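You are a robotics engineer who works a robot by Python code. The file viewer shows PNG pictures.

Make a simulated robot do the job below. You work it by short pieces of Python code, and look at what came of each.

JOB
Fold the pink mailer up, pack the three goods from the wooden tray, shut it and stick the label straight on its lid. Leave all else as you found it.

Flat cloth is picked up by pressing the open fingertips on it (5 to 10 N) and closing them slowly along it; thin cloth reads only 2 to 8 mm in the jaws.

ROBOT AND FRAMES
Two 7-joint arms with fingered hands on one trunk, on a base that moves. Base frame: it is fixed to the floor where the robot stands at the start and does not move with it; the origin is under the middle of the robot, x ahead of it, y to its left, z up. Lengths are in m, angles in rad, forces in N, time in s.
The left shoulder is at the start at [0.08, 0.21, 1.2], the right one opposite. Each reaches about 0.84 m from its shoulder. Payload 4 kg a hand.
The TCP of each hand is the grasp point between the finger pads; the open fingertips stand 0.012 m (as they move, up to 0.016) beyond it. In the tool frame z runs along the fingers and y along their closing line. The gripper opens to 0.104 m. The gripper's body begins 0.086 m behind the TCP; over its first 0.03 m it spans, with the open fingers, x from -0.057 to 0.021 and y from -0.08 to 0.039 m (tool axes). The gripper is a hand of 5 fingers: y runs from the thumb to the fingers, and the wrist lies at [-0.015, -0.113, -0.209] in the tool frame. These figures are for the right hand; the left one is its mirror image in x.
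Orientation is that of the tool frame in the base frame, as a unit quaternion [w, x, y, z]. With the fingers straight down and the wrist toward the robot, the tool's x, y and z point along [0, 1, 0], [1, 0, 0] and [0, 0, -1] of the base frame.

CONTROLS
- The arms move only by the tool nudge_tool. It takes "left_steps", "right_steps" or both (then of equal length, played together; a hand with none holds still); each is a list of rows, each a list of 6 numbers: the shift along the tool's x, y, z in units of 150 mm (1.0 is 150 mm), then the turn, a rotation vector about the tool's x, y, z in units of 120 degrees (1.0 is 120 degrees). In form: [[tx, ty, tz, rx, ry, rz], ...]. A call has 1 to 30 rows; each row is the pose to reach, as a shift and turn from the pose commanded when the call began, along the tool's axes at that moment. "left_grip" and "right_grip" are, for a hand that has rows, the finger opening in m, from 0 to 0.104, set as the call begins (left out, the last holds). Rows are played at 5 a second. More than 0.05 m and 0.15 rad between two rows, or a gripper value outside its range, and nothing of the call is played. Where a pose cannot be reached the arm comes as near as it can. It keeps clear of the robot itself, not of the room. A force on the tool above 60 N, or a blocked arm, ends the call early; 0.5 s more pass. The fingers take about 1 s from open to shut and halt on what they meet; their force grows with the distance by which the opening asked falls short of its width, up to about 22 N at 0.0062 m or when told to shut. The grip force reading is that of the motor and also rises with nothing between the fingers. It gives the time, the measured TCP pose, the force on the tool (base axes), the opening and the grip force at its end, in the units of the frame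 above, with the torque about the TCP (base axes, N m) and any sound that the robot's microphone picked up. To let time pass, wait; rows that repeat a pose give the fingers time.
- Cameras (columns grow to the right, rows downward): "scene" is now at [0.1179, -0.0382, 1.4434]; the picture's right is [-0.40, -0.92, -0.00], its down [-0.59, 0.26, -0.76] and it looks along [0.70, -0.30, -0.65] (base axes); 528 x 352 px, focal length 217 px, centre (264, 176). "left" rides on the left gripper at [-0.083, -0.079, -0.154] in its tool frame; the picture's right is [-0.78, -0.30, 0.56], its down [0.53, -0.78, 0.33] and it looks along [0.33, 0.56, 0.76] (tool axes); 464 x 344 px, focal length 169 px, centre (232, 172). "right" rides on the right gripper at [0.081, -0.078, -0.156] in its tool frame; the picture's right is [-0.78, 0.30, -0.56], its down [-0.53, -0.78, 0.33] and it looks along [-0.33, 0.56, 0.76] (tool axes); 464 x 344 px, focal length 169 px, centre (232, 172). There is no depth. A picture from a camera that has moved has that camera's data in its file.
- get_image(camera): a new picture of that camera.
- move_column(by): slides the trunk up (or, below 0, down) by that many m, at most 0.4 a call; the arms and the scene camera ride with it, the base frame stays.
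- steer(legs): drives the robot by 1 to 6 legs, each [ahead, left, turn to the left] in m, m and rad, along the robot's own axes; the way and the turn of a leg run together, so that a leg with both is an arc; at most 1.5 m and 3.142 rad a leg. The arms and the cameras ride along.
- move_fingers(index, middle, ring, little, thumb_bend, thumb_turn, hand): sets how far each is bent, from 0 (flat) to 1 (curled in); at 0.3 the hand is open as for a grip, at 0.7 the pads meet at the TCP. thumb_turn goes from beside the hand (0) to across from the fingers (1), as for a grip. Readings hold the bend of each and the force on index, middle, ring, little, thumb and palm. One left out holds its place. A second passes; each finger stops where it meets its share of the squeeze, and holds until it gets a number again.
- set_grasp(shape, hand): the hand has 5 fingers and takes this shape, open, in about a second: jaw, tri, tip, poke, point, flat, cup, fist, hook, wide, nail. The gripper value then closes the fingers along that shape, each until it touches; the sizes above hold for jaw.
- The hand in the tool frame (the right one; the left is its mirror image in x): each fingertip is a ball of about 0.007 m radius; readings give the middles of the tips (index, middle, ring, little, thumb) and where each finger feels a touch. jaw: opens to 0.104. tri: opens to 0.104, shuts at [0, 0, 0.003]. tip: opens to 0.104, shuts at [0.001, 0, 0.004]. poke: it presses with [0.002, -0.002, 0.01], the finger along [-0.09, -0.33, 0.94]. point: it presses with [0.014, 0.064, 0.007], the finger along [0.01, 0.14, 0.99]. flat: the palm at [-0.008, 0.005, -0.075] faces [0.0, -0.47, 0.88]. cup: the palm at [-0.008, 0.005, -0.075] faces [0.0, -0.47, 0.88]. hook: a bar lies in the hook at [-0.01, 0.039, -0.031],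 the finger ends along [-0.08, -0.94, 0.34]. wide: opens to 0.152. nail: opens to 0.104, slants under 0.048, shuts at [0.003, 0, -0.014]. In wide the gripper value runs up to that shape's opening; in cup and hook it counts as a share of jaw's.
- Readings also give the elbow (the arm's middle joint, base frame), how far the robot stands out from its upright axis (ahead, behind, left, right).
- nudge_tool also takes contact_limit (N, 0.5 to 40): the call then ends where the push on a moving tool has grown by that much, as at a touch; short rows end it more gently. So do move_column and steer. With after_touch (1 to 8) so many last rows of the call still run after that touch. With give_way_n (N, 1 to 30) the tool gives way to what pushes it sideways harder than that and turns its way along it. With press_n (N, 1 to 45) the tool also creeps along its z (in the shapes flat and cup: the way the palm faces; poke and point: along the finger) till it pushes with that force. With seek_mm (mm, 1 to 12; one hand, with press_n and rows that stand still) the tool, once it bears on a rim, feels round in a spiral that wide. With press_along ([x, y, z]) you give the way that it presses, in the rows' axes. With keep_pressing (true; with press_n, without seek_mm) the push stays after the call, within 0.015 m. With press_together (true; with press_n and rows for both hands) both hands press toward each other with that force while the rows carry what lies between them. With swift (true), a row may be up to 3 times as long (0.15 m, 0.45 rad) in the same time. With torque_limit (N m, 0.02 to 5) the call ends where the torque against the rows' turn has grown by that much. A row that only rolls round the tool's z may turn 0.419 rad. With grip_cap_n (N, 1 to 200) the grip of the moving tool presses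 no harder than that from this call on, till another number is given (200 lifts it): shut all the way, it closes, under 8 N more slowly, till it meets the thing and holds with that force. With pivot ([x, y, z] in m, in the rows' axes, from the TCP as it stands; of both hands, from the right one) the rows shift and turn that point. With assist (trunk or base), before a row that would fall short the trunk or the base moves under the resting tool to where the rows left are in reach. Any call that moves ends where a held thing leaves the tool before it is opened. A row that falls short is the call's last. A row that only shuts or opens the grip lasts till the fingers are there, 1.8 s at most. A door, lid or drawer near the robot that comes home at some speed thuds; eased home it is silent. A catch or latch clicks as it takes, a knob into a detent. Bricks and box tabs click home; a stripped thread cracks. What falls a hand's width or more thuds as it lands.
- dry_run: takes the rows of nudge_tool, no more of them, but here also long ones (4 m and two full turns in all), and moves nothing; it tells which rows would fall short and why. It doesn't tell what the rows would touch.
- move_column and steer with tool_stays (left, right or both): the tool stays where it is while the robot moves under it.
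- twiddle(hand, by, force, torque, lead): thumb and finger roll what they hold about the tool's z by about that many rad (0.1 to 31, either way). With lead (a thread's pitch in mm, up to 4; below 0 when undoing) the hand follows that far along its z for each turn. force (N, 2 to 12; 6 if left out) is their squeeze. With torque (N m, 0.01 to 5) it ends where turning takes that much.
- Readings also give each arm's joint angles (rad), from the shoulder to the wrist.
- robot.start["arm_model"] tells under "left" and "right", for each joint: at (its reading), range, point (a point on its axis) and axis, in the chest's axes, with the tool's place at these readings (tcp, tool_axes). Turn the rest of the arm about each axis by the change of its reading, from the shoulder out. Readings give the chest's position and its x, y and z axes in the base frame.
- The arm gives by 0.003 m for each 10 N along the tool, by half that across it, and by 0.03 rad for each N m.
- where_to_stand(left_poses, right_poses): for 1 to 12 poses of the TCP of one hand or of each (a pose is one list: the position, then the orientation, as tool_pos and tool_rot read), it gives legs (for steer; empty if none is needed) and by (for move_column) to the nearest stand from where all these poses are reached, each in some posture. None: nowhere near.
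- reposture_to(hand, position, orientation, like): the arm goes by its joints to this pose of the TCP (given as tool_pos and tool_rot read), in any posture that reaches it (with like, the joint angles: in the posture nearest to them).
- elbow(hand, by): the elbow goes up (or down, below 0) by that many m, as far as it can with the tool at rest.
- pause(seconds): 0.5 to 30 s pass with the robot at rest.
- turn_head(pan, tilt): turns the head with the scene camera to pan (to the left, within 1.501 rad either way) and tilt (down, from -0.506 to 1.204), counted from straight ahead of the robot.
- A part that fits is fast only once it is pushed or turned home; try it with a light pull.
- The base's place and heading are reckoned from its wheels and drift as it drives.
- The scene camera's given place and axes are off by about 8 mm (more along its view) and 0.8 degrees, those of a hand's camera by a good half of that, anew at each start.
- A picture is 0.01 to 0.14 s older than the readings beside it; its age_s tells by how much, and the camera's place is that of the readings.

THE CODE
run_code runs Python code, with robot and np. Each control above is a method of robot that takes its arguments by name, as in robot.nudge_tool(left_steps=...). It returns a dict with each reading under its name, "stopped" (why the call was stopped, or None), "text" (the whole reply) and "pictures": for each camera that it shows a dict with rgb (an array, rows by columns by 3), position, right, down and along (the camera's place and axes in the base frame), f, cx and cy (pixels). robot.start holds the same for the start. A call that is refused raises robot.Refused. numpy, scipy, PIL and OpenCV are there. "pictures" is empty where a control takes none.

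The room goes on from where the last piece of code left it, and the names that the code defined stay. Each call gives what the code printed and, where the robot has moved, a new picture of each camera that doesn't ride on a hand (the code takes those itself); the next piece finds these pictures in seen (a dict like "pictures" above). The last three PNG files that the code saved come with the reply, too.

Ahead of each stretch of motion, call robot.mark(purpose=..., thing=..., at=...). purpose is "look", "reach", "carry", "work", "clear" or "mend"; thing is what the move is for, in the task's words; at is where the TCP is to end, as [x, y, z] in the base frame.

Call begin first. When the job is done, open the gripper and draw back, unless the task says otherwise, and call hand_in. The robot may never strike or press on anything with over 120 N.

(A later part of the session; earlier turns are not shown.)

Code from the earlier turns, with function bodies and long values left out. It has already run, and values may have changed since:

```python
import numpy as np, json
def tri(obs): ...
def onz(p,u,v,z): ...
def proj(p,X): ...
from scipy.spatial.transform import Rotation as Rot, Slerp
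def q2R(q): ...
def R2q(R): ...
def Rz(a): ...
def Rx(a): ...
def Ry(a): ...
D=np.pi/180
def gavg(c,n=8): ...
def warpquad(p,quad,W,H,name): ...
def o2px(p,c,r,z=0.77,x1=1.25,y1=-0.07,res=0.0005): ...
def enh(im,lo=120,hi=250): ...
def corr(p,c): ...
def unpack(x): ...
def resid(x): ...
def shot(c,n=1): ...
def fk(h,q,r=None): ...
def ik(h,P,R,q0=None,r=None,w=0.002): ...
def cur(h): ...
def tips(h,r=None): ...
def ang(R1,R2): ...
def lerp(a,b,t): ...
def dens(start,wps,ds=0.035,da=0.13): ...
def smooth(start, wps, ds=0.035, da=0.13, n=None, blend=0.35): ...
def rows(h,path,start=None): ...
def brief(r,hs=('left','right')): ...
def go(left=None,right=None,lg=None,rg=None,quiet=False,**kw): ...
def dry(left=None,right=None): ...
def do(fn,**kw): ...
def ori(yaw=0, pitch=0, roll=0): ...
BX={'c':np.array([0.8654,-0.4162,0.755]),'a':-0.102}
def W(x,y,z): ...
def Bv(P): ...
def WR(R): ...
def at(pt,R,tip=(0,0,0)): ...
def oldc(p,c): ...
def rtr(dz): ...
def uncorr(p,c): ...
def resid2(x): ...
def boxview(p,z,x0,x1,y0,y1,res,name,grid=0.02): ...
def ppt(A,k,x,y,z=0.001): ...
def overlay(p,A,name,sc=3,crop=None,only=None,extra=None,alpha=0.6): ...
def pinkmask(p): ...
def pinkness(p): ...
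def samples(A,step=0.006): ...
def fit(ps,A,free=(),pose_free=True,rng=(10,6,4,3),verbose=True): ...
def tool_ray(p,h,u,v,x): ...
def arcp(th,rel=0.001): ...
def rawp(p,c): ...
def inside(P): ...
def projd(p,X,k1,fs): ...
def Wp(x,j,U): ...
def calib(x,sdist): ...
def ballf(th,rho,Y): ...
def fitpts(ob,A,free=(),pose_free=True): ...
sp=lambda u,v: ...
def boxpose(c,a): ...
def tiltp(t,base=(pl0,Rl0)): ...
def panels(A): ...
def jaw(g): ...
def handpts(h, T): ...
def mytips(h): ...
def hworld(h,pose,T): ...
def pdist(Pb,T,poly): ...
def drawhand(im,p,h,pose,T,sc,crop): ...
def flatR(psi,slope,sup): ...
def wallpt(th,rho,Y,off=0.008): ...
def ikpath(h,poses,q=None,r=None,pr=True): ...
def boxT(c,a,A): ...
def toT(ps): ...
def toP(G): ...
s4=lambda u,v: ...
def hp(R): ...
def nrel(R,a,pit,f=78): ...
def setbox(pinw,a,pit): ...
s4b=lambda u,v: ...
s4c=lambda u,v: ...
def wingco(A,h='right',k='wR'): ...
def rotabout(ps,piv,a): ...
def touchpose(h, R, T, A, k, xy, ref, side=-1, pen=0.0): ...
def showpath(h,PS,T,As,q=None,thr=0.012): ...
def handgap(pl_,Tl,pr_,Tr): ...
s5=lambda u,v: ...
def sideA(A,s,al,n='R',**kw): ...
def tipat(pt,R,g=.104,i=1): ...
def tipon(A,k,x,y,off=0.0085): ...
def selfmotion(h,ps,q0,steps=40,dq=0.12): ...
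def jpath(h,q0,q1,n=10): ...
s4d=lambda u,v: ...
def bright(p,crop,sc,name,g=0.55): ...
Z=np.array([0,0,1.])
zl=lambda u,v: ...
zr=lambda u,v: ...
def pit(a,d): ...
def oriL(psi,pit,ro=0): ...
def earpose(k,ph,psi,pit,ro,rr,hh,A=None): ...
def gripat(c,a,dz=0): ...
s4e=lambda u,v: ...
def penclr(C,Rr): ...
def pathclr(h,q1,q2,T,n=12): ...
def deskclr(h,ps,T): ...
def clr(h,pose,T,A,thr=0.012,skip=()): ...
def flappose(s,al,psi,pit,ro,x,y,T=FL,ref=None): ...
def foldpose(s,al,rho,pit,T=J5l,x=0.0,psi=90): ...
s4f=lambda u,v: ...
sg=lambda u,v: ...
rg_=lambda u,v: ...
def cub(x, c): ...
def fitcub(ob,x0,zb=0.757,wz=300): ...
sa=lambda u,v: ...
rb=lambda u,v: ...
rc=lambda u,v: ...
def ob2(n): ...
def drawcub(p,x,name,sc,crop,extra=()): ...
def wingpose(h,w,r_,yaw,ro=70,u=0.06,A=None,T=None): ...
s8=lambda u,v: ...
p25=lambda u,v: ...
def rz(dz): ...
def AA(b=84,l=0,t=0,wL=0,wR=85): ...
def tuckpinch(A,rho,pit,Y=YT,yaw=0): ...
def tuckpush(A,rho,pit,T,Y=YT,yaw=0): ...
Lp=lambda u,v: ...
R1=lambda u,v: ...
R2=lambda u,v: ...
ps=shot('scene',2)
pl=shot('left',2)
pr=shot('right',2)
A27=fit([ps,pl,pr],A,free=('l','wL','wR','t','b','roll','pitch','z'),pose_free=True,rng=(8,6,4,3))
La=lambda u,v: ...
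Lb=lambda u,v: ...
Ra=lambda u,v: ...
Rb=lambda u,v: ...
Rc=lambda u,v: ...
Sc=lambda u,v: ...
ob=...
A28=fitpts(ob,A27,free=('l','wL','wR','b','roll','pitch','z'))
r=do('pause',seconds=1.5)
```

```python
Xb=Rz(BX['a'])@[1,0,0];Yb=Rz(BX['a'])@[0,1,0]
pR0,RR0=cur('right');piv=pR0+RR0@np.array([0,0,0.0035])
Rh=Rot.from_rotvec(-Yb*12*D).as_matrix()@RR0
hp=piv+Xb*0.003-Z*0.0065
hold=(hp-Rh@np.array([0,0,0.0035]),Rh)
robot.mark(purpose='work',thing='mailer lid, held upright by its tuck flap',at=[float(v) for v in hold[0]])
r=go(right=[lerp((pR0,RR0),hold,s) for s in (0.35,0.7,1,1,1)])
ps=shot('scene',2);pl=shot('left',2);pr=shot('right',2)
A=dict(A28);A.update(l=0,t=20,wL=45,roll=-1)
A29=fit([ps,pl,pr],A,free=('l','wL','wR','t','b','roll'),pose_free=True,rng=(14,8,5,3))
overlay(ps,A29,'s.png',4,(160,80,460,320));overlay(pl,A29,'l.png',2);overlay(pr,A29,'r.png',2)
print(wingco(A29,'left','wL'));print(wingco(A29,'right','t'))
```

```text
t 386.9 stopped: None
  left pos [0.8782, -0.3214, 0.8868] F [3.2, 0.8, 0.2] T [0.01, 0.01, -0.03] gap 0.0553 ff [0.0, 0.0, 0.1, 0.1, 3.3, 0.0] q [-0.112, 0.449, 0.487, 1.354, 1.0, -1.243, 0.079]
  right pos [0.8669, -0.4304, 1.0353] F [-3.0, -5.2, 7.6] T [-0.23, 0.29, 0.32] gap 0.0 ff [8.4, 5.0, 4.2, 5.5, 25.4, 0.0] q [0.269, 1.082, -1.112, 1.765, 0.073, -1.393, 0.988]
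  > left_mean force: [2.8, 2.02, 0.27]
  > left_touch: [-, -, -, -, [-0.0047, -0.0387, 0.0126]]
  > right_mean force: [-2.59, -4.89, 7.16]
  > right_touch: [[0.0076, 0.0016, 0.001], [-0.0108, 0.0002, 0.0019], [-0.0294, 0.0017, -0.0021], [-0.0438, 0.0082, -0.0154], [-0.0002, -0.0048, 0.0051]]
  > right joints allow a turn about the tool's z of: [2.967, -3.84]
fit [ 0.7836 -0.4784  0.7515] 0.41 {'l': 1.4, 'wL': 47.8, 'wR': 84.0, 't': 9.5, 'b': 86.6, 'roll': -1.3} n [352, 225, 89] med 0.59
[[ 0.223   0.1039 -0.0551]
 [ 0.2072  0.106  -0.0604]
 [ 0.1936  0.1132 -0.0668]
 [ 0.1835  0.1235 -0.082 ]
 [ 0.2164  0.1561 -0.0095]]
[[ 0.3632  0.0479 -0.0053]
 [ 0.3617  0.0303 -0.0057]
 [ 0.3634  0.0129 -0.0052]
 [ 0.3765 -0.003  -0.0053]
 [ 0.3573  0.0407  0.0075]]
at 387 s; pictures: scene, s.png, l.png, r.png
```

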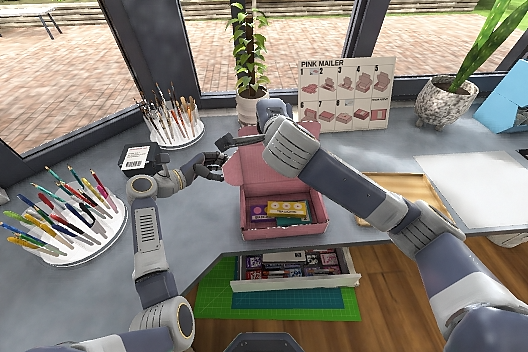

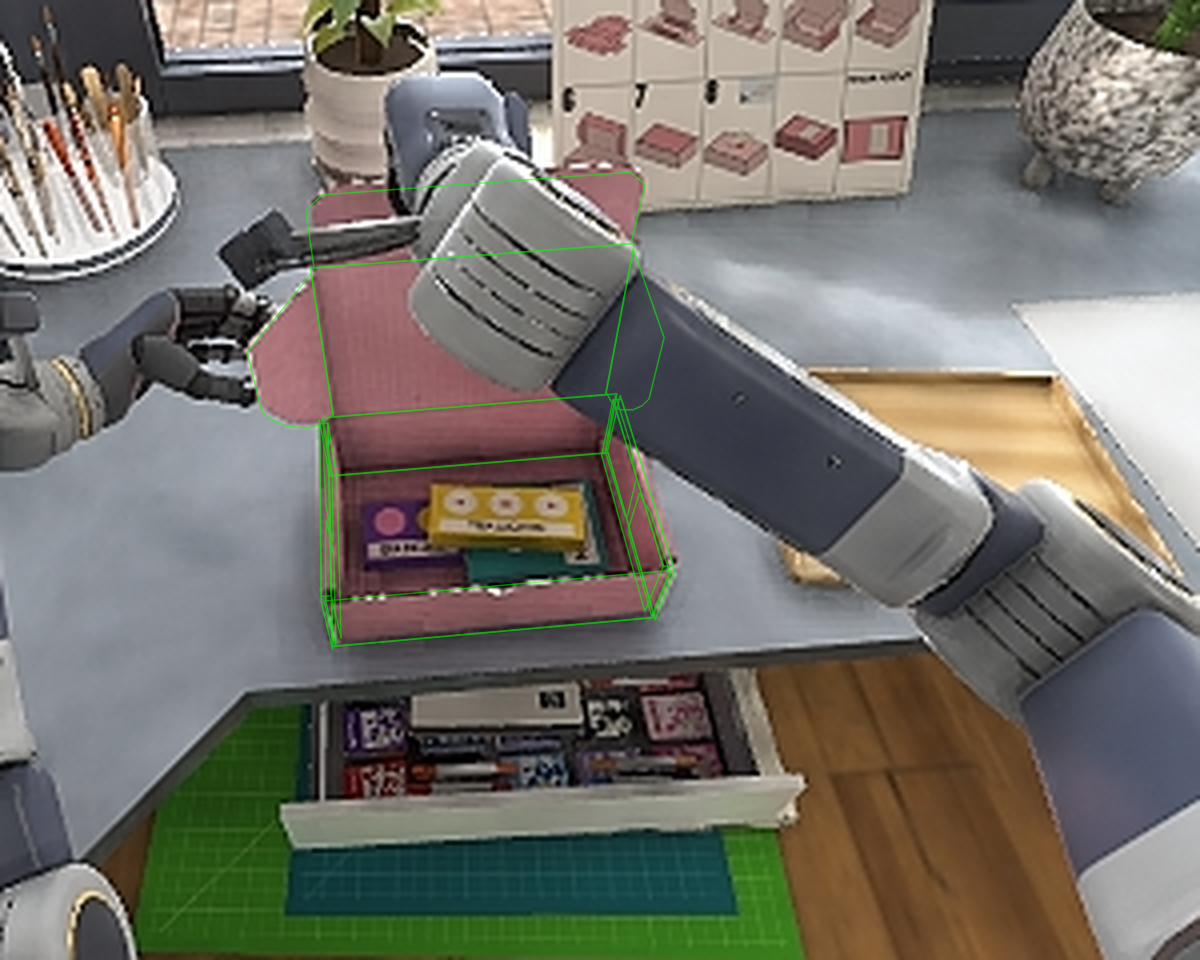

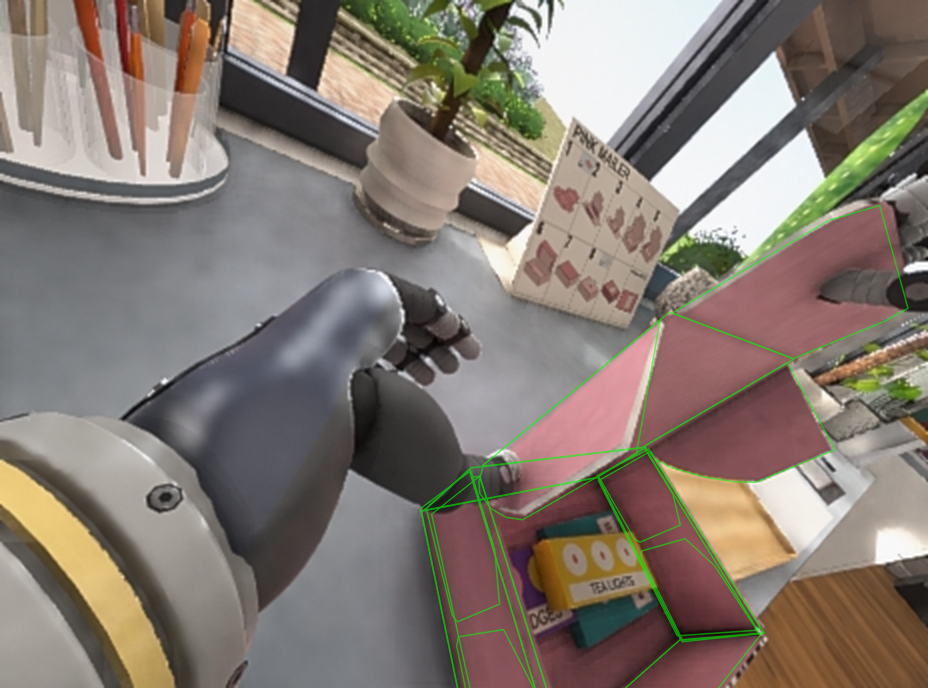

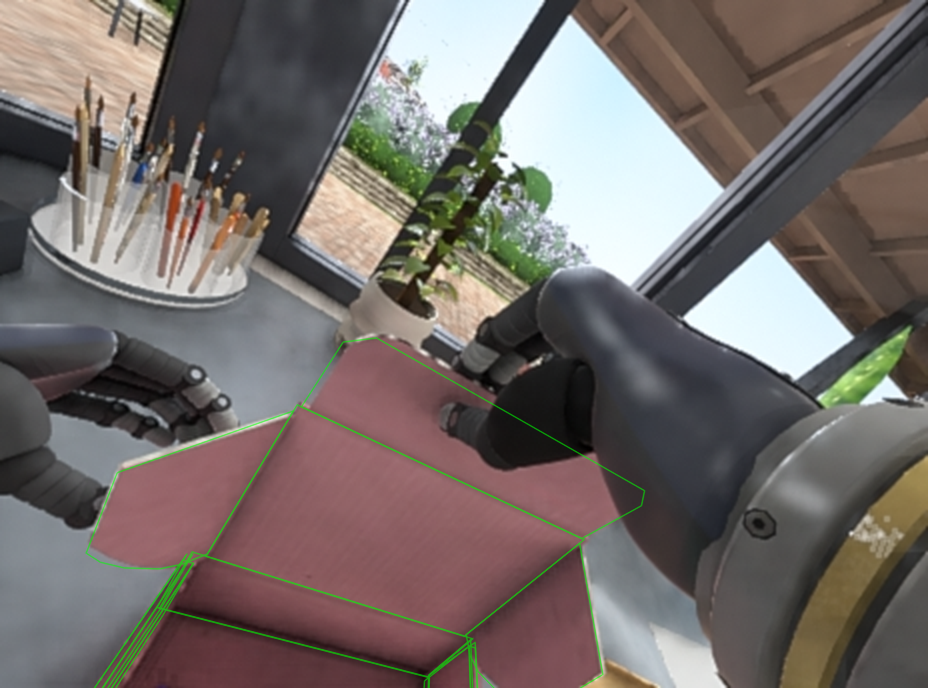

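```python
Xb=Rz(BX['a'])@[1,0,0];Yb=Rz(BX['a'])@[0,1,0]
TLm=mytips('left');TR=mytips('right')
p_now=wingpose('left',47.8,0.0436,-0.7,u=0.0614,A=A29)[0];dlt=cur('left')[0]-p_now[0];print(np.round(dlt,4))
rec3=[(65,0.043,-3),(85,0.042,-6),(105,0.041,-8),(125,0.040,-8)]
WL3=[wingpose('left',*row,u=0.0614,A=A29) for row in rec3]
for (ps_,A),row in zip(WL3,rec3): print(row,np.round(Bv(ps_[0]),3),clr('left',ps_,TLm,A,0.02),handgap(ps_,TLm,cur('right'),TR))
path=dens(cur('left'),[w[0] for w in WL3],ds=0.011)
robot.mark(purpose='work',thing='left wing of the mailer lid',at=[float(v) for v in path[-1][0]])
r=go(left=path)
ps=shot('scene',2);pl=shot('left',2);pr=shot('right',2)
A=dict(A29);A.update(wL=115)
A30=fit([ps,pl,pr],A,free=('l','wL','wR','t','b','roll'),pose_free=True,rng=(14,8,5,3))
overlay(ps,A30,'s.png',4,(160,80,460,320));overlay(pl,A30,'l.png',2);overlay(pr,A30,'r.png',2)
print(wingco(A30,'left','wL'));print(wingco(A30,'right','t'))
```

```text
[-0.0002  0.002  -0.0011]
(65, 0.043, -3) [0.087 0.146 0.137] {'wL': ('t8', 1)} ('cam', 'cam', 155)
(85, 0.042, -6) [0.081 0.134 0.137] {'wL': ('t8', 0)} ('cam', 'cam', 139)
(105, 0.041, -8) [0.08  0.121 0.138] {'wL': ('t8', 0)} ('cam', 'cam', 125)
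(125, 0.04, -8) [0.084 0.107 0.138] {'wL': ('t8', 0)} ('cam', 'cam', 118)
t 389.0 stopped: None
  left pos [0.8672, -0.3699, 0.888] F [-0.9, 0.7, 0.6] T [0.01, -0.02, -0.1] gap 0.0566 ff [0.0, 0.1, 0.0, 0.0, 2.0, 0.0] q [-0.293, 0.316, 0.449, 1.513, 0.918, -0.972, 0.271]
  right pos [0.868, -0.4297, 1.0346] F [-0.3, -4.9, 5.1] T [-0.18, 0.19, 0.16] gap 0.0 ff [8.6, 5.0, 3.0, 3.5, 20.7, 0.0] q [0.267, 1.08, -1.112, 1.761, 0.068, -1.393, 0.991]
  > left_touch: [-, -, -, -, [-0.0035, -0.0357, 0.0109]]
  > right_touch: [[0.0071, 0.002, 0.0011], [-0.0106, -0.0001, 0.0025], [-0.0269, 0.001, -0.0022], [-0.042, 0.0057, -0.0145], [-0.0004, -0.0043, 0.0051]]
  > left joints allow a turn about the tool's z of: [2.094, -2.967]
fit [ 0.7816 -0.4694  0.7515] -3.13 {'l': 3.7, 'wL': 88.2, 'wR': 81.6, 't': 4.4, 'b': 85.3, 'roll': -0.1} n [350, 149, 81] med 0.52
[[ 0.2201  0.0841  0.0074]
 [ 0.2042  0.0834  0.0022]
 [ 0.1904  0.0865 -0.0066]
 [ 0.1797  0.0879 -0.0246]
 [ 0.2132  0.1545  0.0205]]
[[ 0.3626  0.052  -0.0036]
 [ 0.3606  0.0335 -0.004 ]
 [ 0.364   0.0173 -0.0034]
 [ 0.3744  0.0015 -0.0025]
 [ 0.3553  0.0442  0.0085]]
at 389 s; pictures: scene, s.png, l.png, r.png
```

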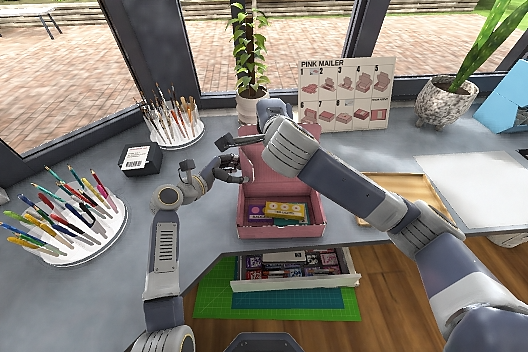

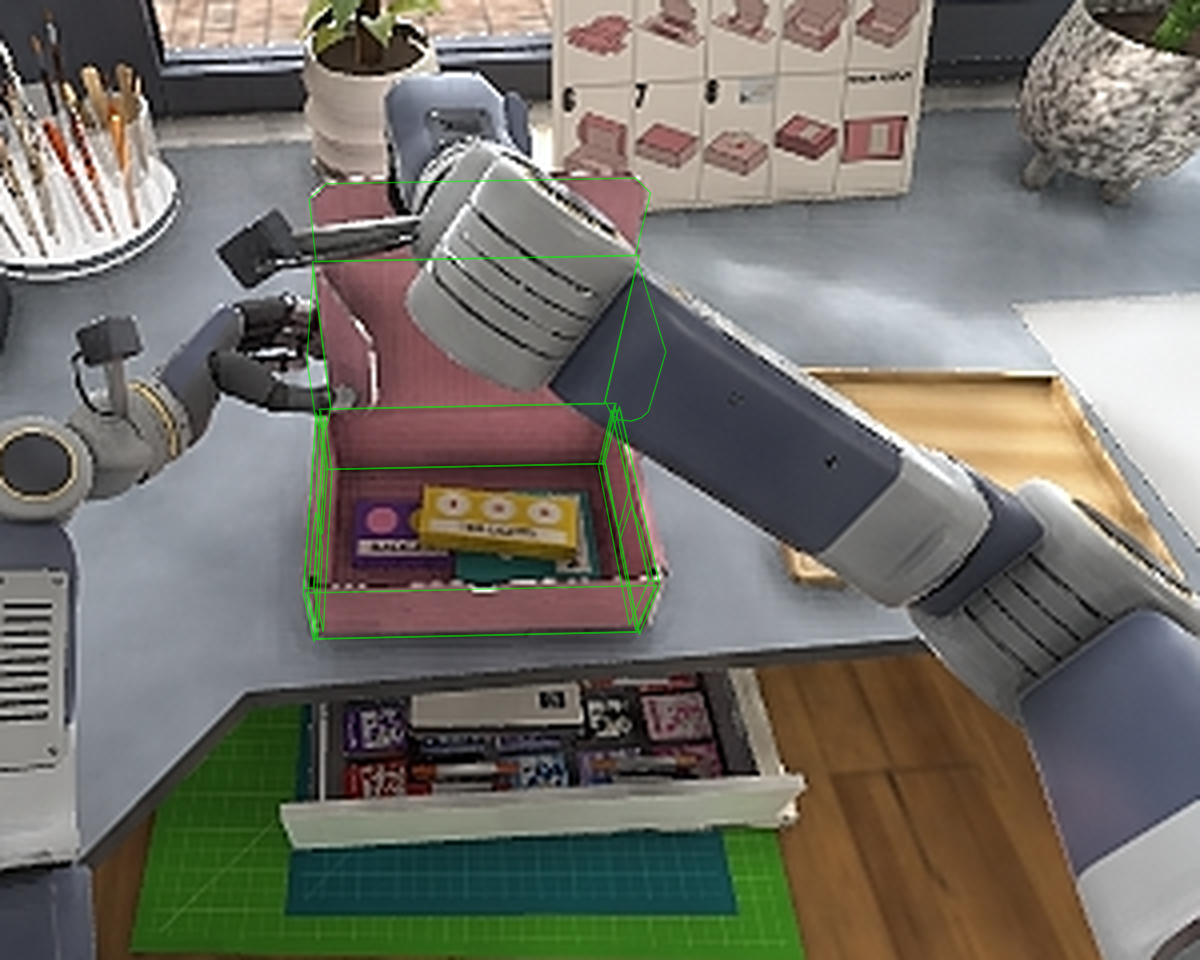

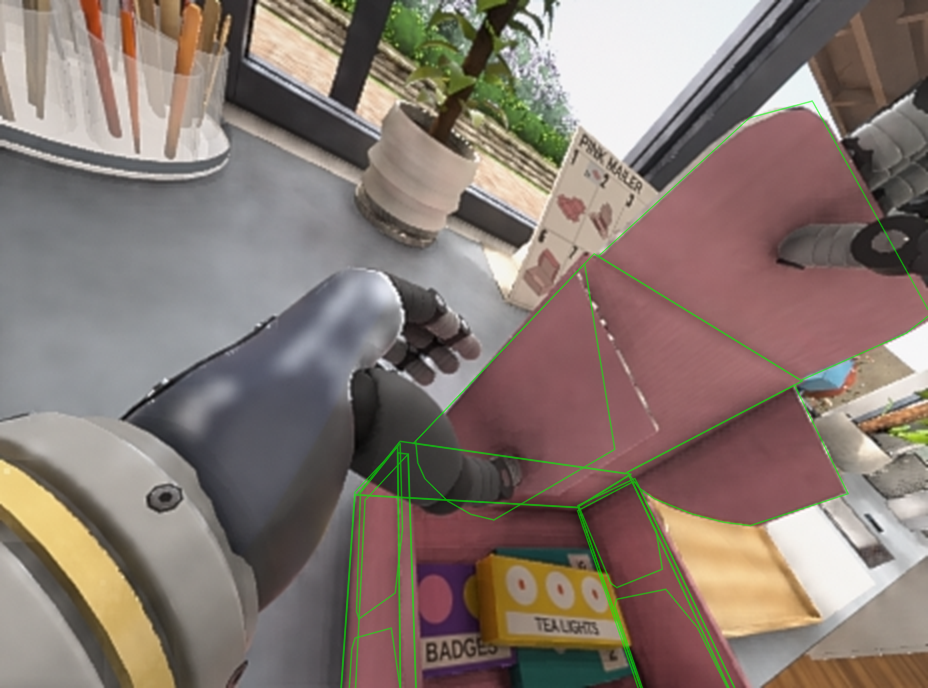

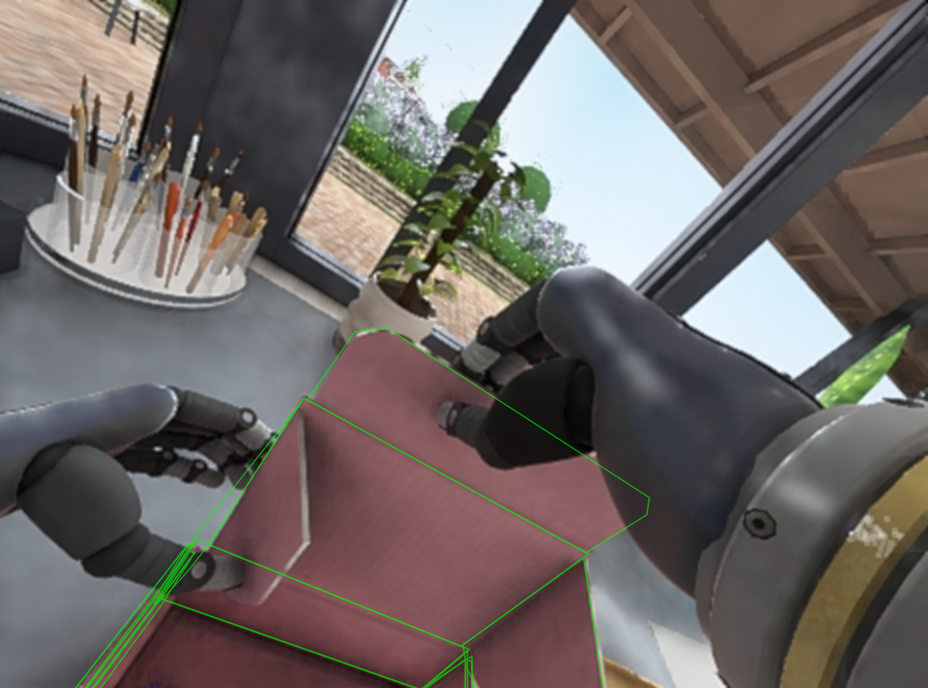

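```python
ob=[(pl,'wL',(0.284,0.18),(658/2,430/2)),(pr,'wL',(0.284,0.18),(306/2,540/2)),(pr,'wL',(0.223,0.18),(259/2,603/2)),(ps,'wL',(0.284,0.18),Sc(371,351))]
A=dict(A30);A['wL']=130
A30=fitpts(ob,A,free=('wL',),pose_free=False)
Xb=Rz(BX['a'])@[1,0,0];Yb=Rz(BX['a'])@[0,1,0]
print(wingco(A30,'left','wL'));print(wingco(A30,'left','l'))
print('rel yaw',np.degrees(np.arctan2(cur('left')[1][:,1]@Yb,cur('left')[1][:,1]@Xb)))
for w,r_,yw,g in ((145,0.041,-8,0.04),(158,0.040,-5,0.02),(166,0.040,-4,0.012)):
    ps_,A=wingpose('left',w,r_,yw,u=0.059,A=A30,T=jaw(g));print(w,np.round(Bv(ps_[0]),4),clr('left',ps_,jaw(g),A,0.02),handgap(ps_,jaw(g),cur('right'),mytips('right')))
print(np.round(Bv(cur('left')[0]),4))
```

```text
fitpts [ 0.7816 -0.4694  0.7515] -3.13 {'wL': 126.7} [ 5.3 -0.   0.6  1.8 -1.   0.6  0.2 -1.7]
[[ 0.2201  0.0943  0.0237]
 [ 0.2042  0.0905  0.0201]
 [ 0.1904  0.0874  0.0113]
 [ 0.1797  0.0773 -0.0037]
 [ 0.2132  0.1575 -0.0099]]
[[ 0.2201  0.1052 -0.0271]
 [ 0.2042  0.1104 -0.0281]
 [ 0.1904  0.1193 -0.0253]
 [ 0.1797  0.1373 -0.0244]
 [ 0.2132  0.0944  0.0436]]
rel yaw 11.122196978764931
145 [0.0832 0.0906 0.1368] {'l': ('l8', 15), 'wL': ('t8', 1)} ('cam', 'cam', 116)
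158 [0.0811 0.0832 0.1367] {'l': ('m8', 4), 'wL': ('t8', 1)} ('cam', 'cam', 116)
166 [0.0821 0.0798 0.1367] {'b': ('l8', 19), 'l': ('m8', 1), 'wL': ('t8', 1)} ('cam', 'cam', 117)
[0.08   0.104  0.1365]
at 389 s; pictures: none, as the robot has not moved
```

```python
tgt=wingpose('left',158,0.041,-7,u=0.059,A=A30,T=jaw(0.02))[0]
robot.mark(purpose='work',thing='left wing of the mailer lid',at=[float(v) for v in tgt[0]])
c0=cur('left')
r=go(left=[lerp(c0,tgt,s) for s in (0.45,0.8,1,1)],lg=0.0)
print(wingco(A30,'left','l'))
ps=shot('scene',2);pl=shot('left',2);pr=shot('right',2)
A=dict(A30);A.update(wL=162)
A31=fit([ps,pl,pr],A,free=('l','wR','t','b','roll'),pose_free=True,rng=(14,8,5,3))
overlay(ps,A31,'s.png',4,(160,80,460,320));overlay(pl,A31,'l.png',2);overlay(pr,A31,'r.png',2)
print(wingco(A31,'left','l'));print(wingco(A31,'right','t'))
```

```text
t 390.4 stopped: None
  left pos [0.866, -0.3907, 0.8903] F [2.6, 1.1, -0.5] T [0.03, -0.02, 0.02] gap 0.0376 ff [2.6, 1.3, 0.1, 0.0, 1.4, 0.0] q [-0.3, 0.351, 0.429, 1.471, 0.937, -0.995, 0.246]
  right pos [0.8675, -0.4286, 1.0335] F [-2.0, -3.6, 4.2] T [0.0, 0.16, 0.07] gap 0.0 ff [11.6, 4.9, 1.9, 0.3, 20.1, 0.0] q [0.265, 1.077, -1.114, 1.763, 0.061, -1.395, 1.002]
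  > left_touch: [[-0.006, 0.016, 0.0029], [0.0119, 0.0181, 0.0027], -, -, [-0.0009, -0.0276, 0.0081]]
  > right_touch: [[0.01, 0.0035, 0.0018], [-0.0102, -0.0004, 0.0018], [-0.0276, -0.001, -0.0021], [-0.0404, 0.0029, -0.0146], [0.0016, -0.0027, 0.0046]]
  > left joints allow a turn about the tool's z of: [1.745, -2.793]
[[ 0.2227  0.0795 -0.0141]
 [ 0.2061  0.0847 -0.0158]
 [ 0.1924  0.0951 -0.0182]
 [ 0.1816  0.1128 -0.019 ]
 [ 0.2144  0.0763  0.0399]]
fit [ 0.7912 -0.4605  0.7515] -5.42 {'l': 3.3, 'wR': 86.5, 't': 3.9, 'b': 87.8, 'roll': -0.0} n [374, 147, 103] med 0.61
[[ 0.2219  0.0741 -0.0079]
 [ 0.2052  0.0793 -0.0088]
 [ 0.1915  0.0897 -0.0103]
 [ 0.1806  0.1074 -0.0099]
 [ 0.2156  0.0686  0.0462]]
[[ 0.3613  0.0489 -0.0019]
 [ 0.358   0.0285 -0.0033]
 [ 0.3622  0.0118 -0.0024]
 [ 0.3739 -0.0034 -0.0023]
 [ 0.3545  0.0409  0.0085]]
at 391 s; pictures: scene, s.png, l.png, r.png
```

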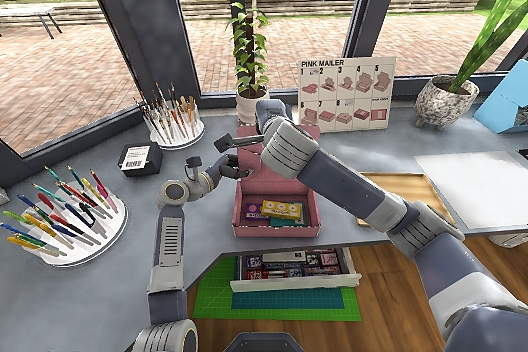

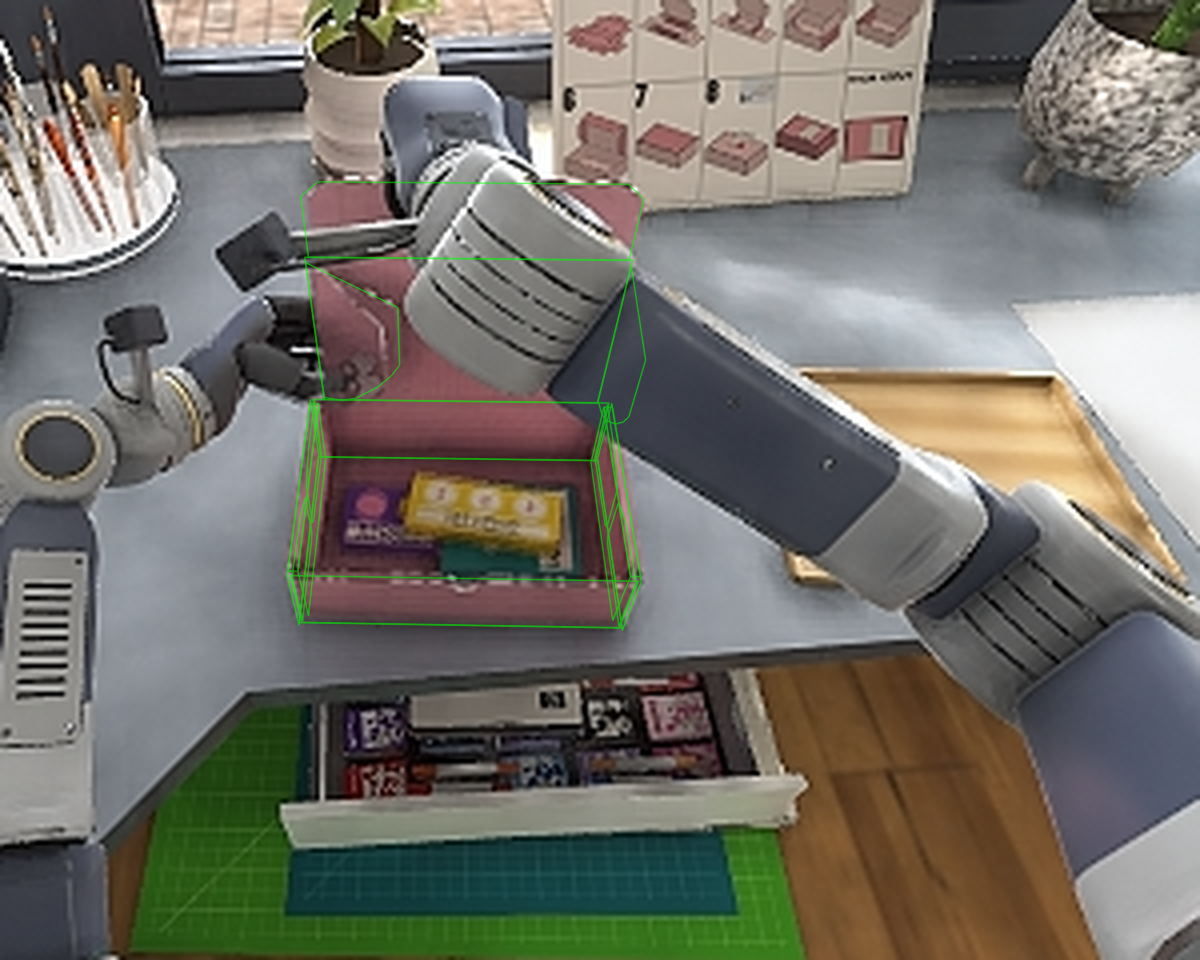

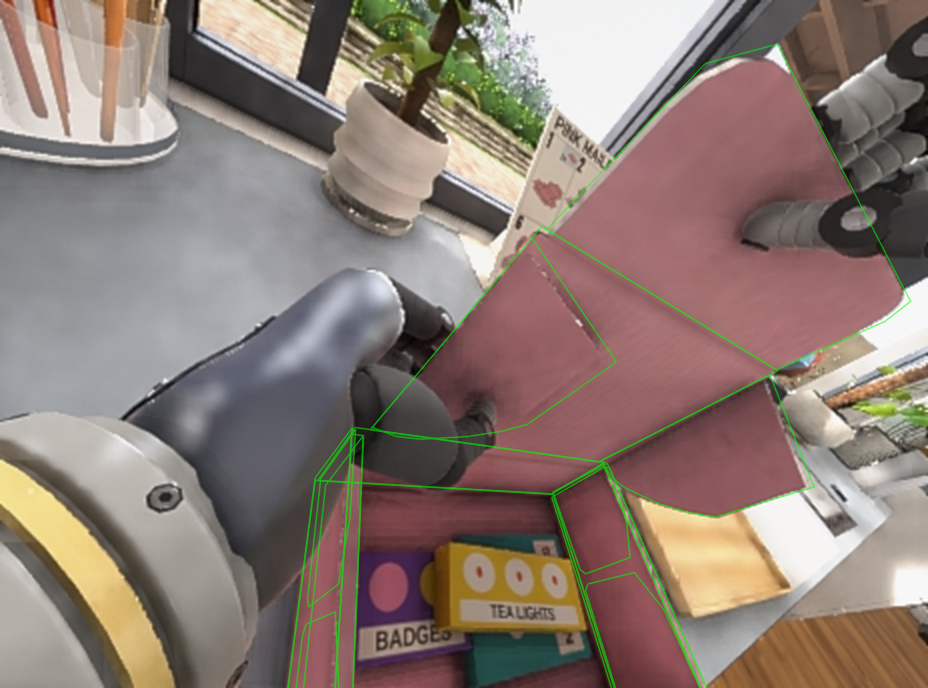

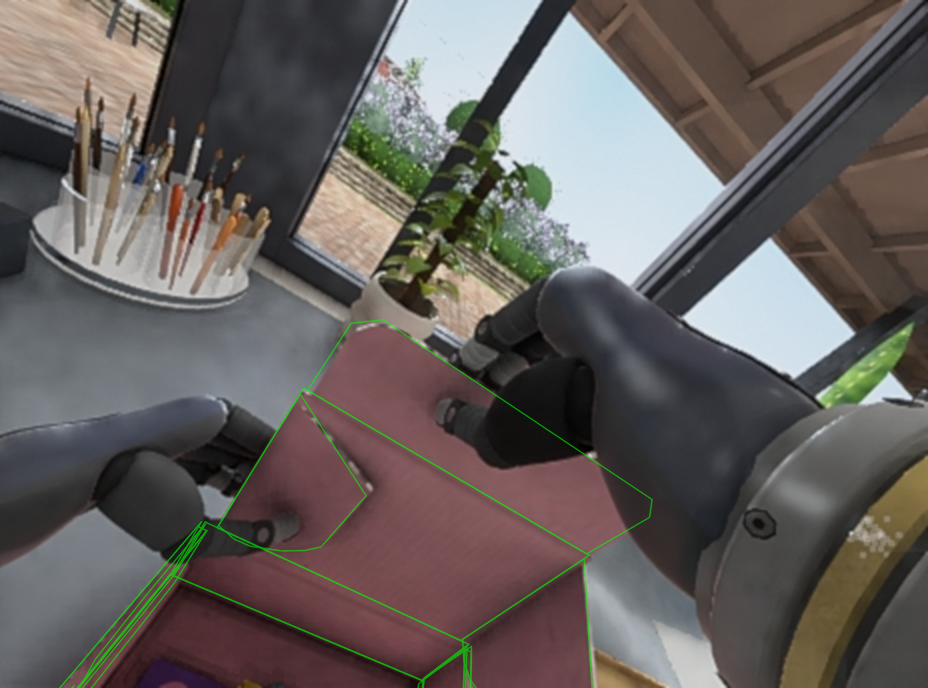

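```python
r=do('pause',seconds=0.5)
ps=shot('scene',2);pl=shot('left',2);pr=shot('right',2)
A31=fit([ps,pl,pr],A31,free=('l','wR','t','b','roll','pitch','z'),pose_free=True,rng=(10,6,4,3))
overlay(ps,A31,'s.png',4,(160,80,460,320));overlay(pl,A31,'l.png',2);overlay(pr,A31,'r.png',2)
print(wingco(A31,'left','l'));print(wingco(A31,'right','t'))
```

```text
t 391.4 stopped: None
  left pos [0.8674, -0.3899, 0.8909] F [5.0, 3.5, -0.3] T [0.07, 0.05, -0.02] gap 0.0137 ff [12.5, 5.9, 0.0, 0.0, 13.7, 0.1] q [-0.3, 0.354, 0.429, 1.47, 0.934, -0.995, 0.25]
  right pos [0.8676, -0.4285, 1.0343] F [-3.7, -3.0, 3.5] T [0.03, 0.29, 0.16] gap 0.0 ff [12.8, 5.2, 2.3, 1.3, 25.0, 0.0] q [0.265, 1.077, -1.112, 1.765, 0.068, -1.396, 0.998]
  > left_mean force: [5.22, 3.24, 0.04]
  > left_touch: [[-0.0082, 0.0032, 0.0023], [0.0124, 0.0052, 0.0016], -, -, [-0.0017, -0.0041, 0.0011]]
  > right_mean force: [-3.69, -3.03, 3.03]
  > right_touch: [[0.0091, 0.0033, 0.0017], [-0.0105, 0.0005, 0.0021], [-0.0276, 0.0008, -0.0031], [-0.0408, 0.0046, -0.0151], [0.0023, -0.0038, 0.005]]
fit [ 0.7808 -0.4612  0.7515] -4.77 {'l': 14.5, 'wR': 87.4, 't': -2.2, 'b': 78.4, 'roll': 0.3, 'pitch': -0.1, 'z': 2.3} n [374, 147, 103] med 0.57
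[[ 0.2239  0.0748  0.0023]
 [ 0.2043  0.0817  0.0035]
 [ 0.1903  0.0921 -0.0042]
 [ 0.1792  0.1091 -0.0106]
 [ 0.2191  0.0773  0.0205]]
[[ 0.3606  0.0504 -0.0046]
 [ 0.3578  0.0306 -0.0045]
 [ 0.3608  0.0139 -0.0048]
 [ 0.3729  0.0001 -0.0041]
 [ 0.3531  0.0433  0.0079]]
at 392 s; pictures: scene, s.png, l.png, r.png
```

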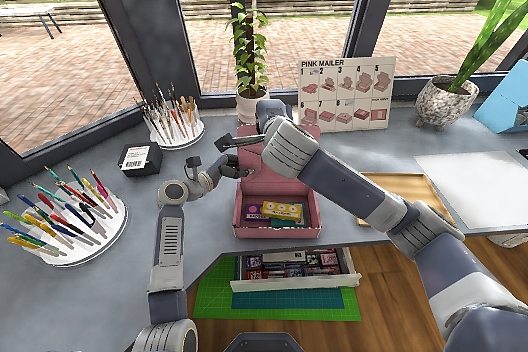

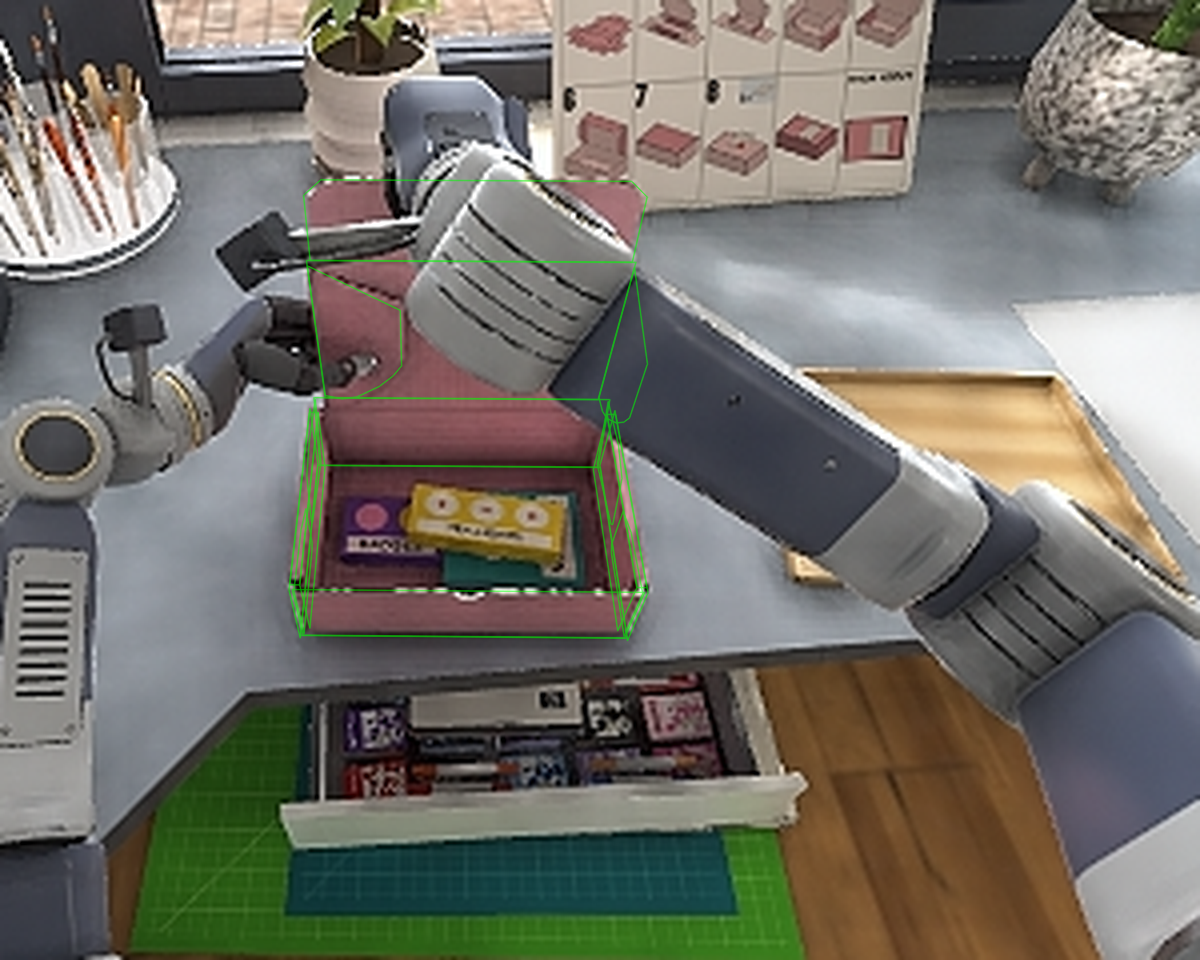

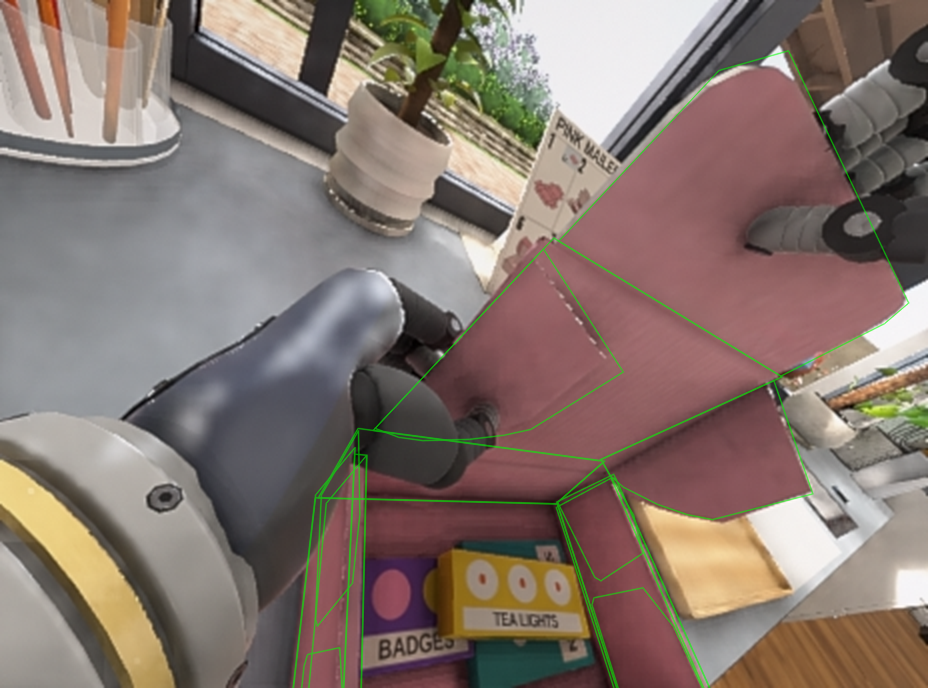

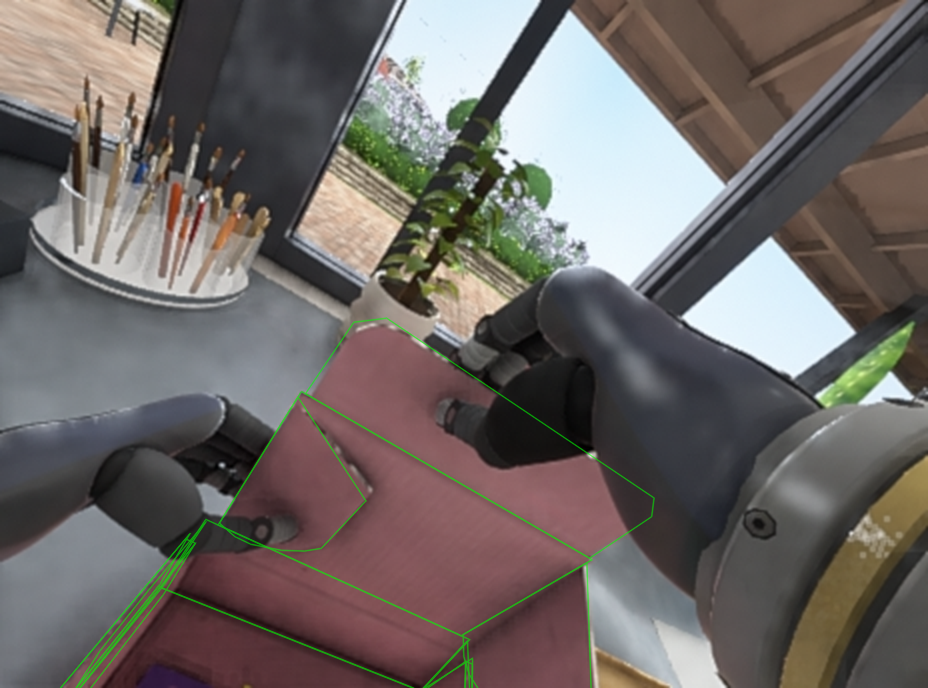

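```python
A=dict(A31);A.update(b=86,l=4,t=0,pitch=0,z=0,roll=0,wL=168)
A31=fit([ps,pl,pr],A,free=('l','wR','t'),pose_free=True,rng=(8,5,3))
Xb=Rz(BX['a'])@[1,0,0];Yb=Rz(BX['a'])@[0,1,0]
print(wingco(A31,'left','l'));print(wingco(A31,'right','t'))
x,res=tri([(pl,550/2,238/2),(pr,303/2,398/2)]);print(np.round(Bv(x),4),res,np.round(ppt(A31,'l',0.311,0.1125,0.001),4))
pR0,RR0=cur('right');print(np.round(Bv(pR0+RR0[:,2]*0.0035),4), 'hand yaw rel',np.degrees(np.arctan2(-RR0[:,0]@Xb,RR0[:,0]@Yb)),'pitch',np.degrees(np.arcsin(RR0[:,1]@Z)))
overlay(pl,A31,'l.png',2);overlay(pr,A31,'r.png',2)
```

```text
fit [ 0.7817 -0.4623  0.7515] -4.4 {'l': 3.2, 'wR': 89.1, 't': 3.8} n [369, 146, 96] med 0.69
[[ 0.2253  0.0745 -0.0025]
 [ 0.2057  0.0815 -0.0025]
 [ 0.1923  0.092  -0.0113]
 [ 0.1817  0.109  -0.0185]
 [ 0.2193  0.0772  0.0154]]
[[ 0.3616  0.0494 -0.0054]
 [ 0.3586  0.0297 -0.005 ]
 [ 0.3616  0.0129 -0.0054]
 [ 0.3736 -0.001  -0.005 ]
 [ 0.3545  0.0424  0.0075]]
[0.0871 0.1102 0.2317] [0.0019 0.0019] [0.0865 0.1125 0.2328]
[0.0849 0.0406 0.2798] hand yaw rel 5.791532433700362 pitch 32.199009141362225
at 392 s; pictures: l.png, r.png
```

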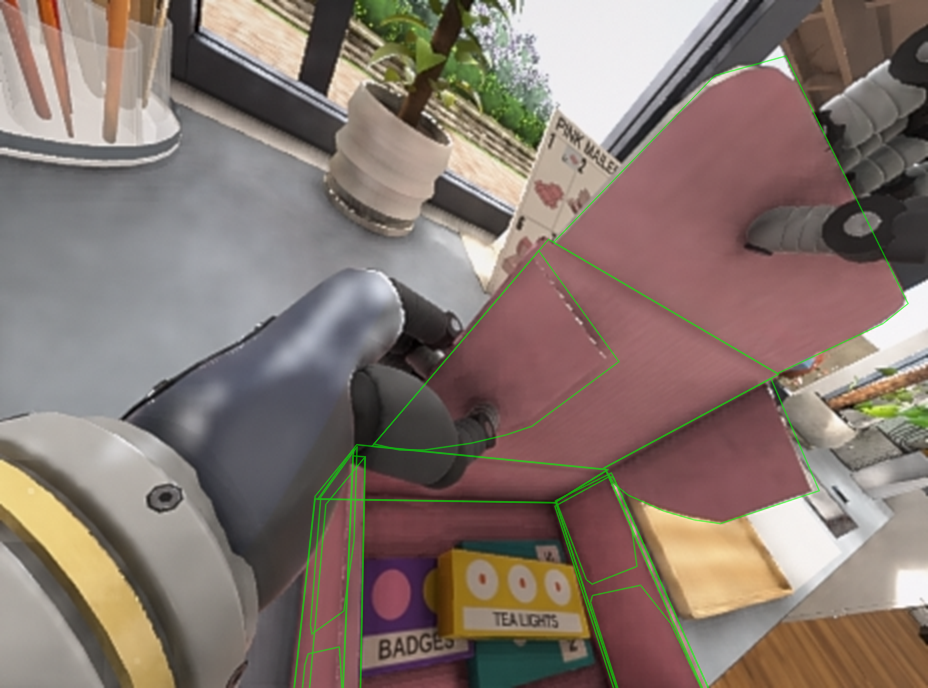

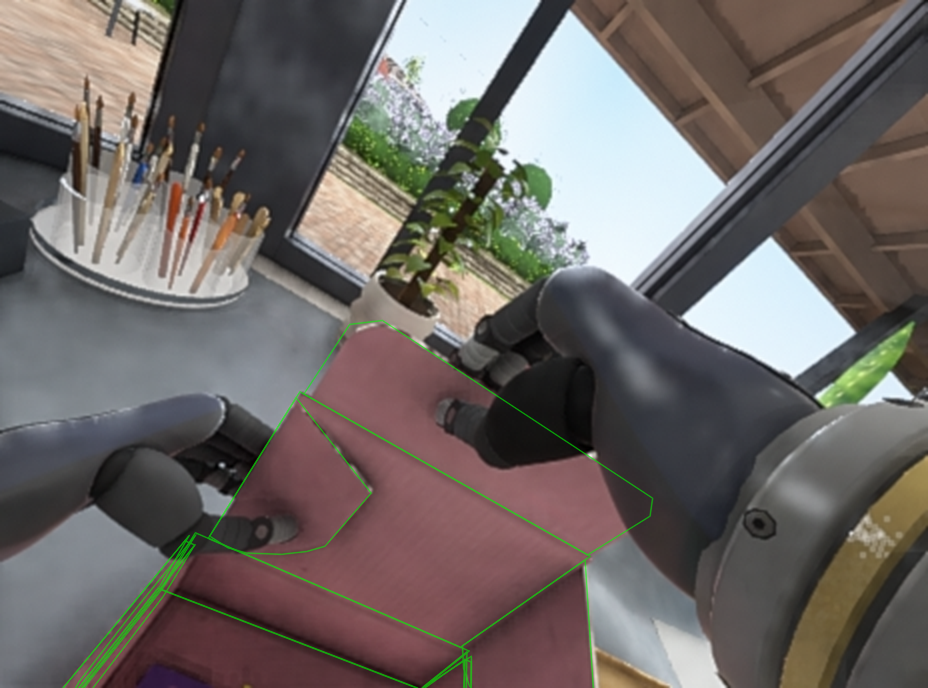

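```python
cre=np.array([0.0865,0.0406,0.2325]);pv=Bv(pR0+RR0[:,2]*0.0035);rho=np.linalg.norm(pv-cre);a0=np.arctan2(pv[2]-cre[2],pv[0]-cre[0])
path=[]
for s in np.linspace(0,1,6)[1:]:
    a=a0+(140*D-a0)*s;R=Rot.from_rotvec(-Yb*16*D*s).as_matrix()@RR0
    P=W(*(cre+rho*np.array([np.cos(a),0,np.sin(a)])))+Z*0.001*s
    path.append((P-R[:,2]*0.0035,R))
print(handgap(cur('left'),mytips('left'),path[-1],mytips('right')))
robot.mark(purpose='work',thing='tuck flap of the mailer lid',at=[float(v) for v in path[-1][0]])
r=go(right=path+[path[-1]])
ps=shot('scene',2);pl=shot('left',2);pr=shot('right',2)
A=dict(A31);A.update(t=50)
A32=fit([ps,pl,pr],A,free=('l','wR','t'),pose_free=True,rng=(12,8,5,3))
overlay(ps,A32,'s.png',4,(160,80,460,320));overlay(pl,A32,'l.png',2);overlay(pr,A32,'r.png',2)
print(wingco(A32,'left','l'));print(wingco(A32,'right','t'))
```

```text
('t5', 't7', 100)
t 393.2 stopped: None
  left pos [0.8652, -0.3903, 0.8913] F [2.9, 2.9, -0.4] T [-0.02, -0.03, -0.05] gap 0.0109 ff [10.3, 8.2, 0.0, 0.1, 16.1, 0.1] q [-0.297, 0.358, 0.429, 1.459, 0.941, -1.002, 0.241]
  right pos [0.8287, -0.4247, 1.0227] F [-4.0, -1.7, 16.1] T [-0.15, 0.07, 0.1] gap 0.001 ff [13.9, 8.3, 3.8, 0.7, 23.5, 0.0] q [0.393, 0.864, -1.382, 1.93, -0.447, -1.276, 1.175]
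  > left_touch: [[-0.0089, -0.0001, 0.0023], [0.0127, 0.0037, 0.0018], -, -, [-0.0002, -0.006, 0.0018]]
  > right_touch: [[0.0045, 0.0065, 0.0027], [-0.0095, 0.0021, 0.0027], [-0.0268, 0.0037, -0.0013], [-0.0425, 0.0086, -0.0149], [0.0003, 0.0022, 0.0028]]
  > right joints allow a turn about the tool's z of: [3.316, -1.222]
fit [ 0.7877 -0.4614  0.7515] -5.67 {'l': 11.5, 'wR': 84.3, 't': 16.0} n [284, 83, 93] med 0.6
[[ 0.2269  0.0732 -0.0009]
 [ 0.2059  0.0817 -0.0001]
 [ 0.1919  0.0911 -0.0043]
 [ 0.1816  0.1076 -0.0093]
 [ 0.2202  0.0762  0.0178]]
[[ 0.3596  0.0461 -0.    ]
 [ 0.3556  0.0309 -0.0001]
 [ 0.3582  0.0141 -0.0012]
 [ 0.3719 -0.0016 -0.0011]
 [ 0.356   0.042   0.0125]]
at 393 s; pictures: scene, s.png, l.png, r.png
```

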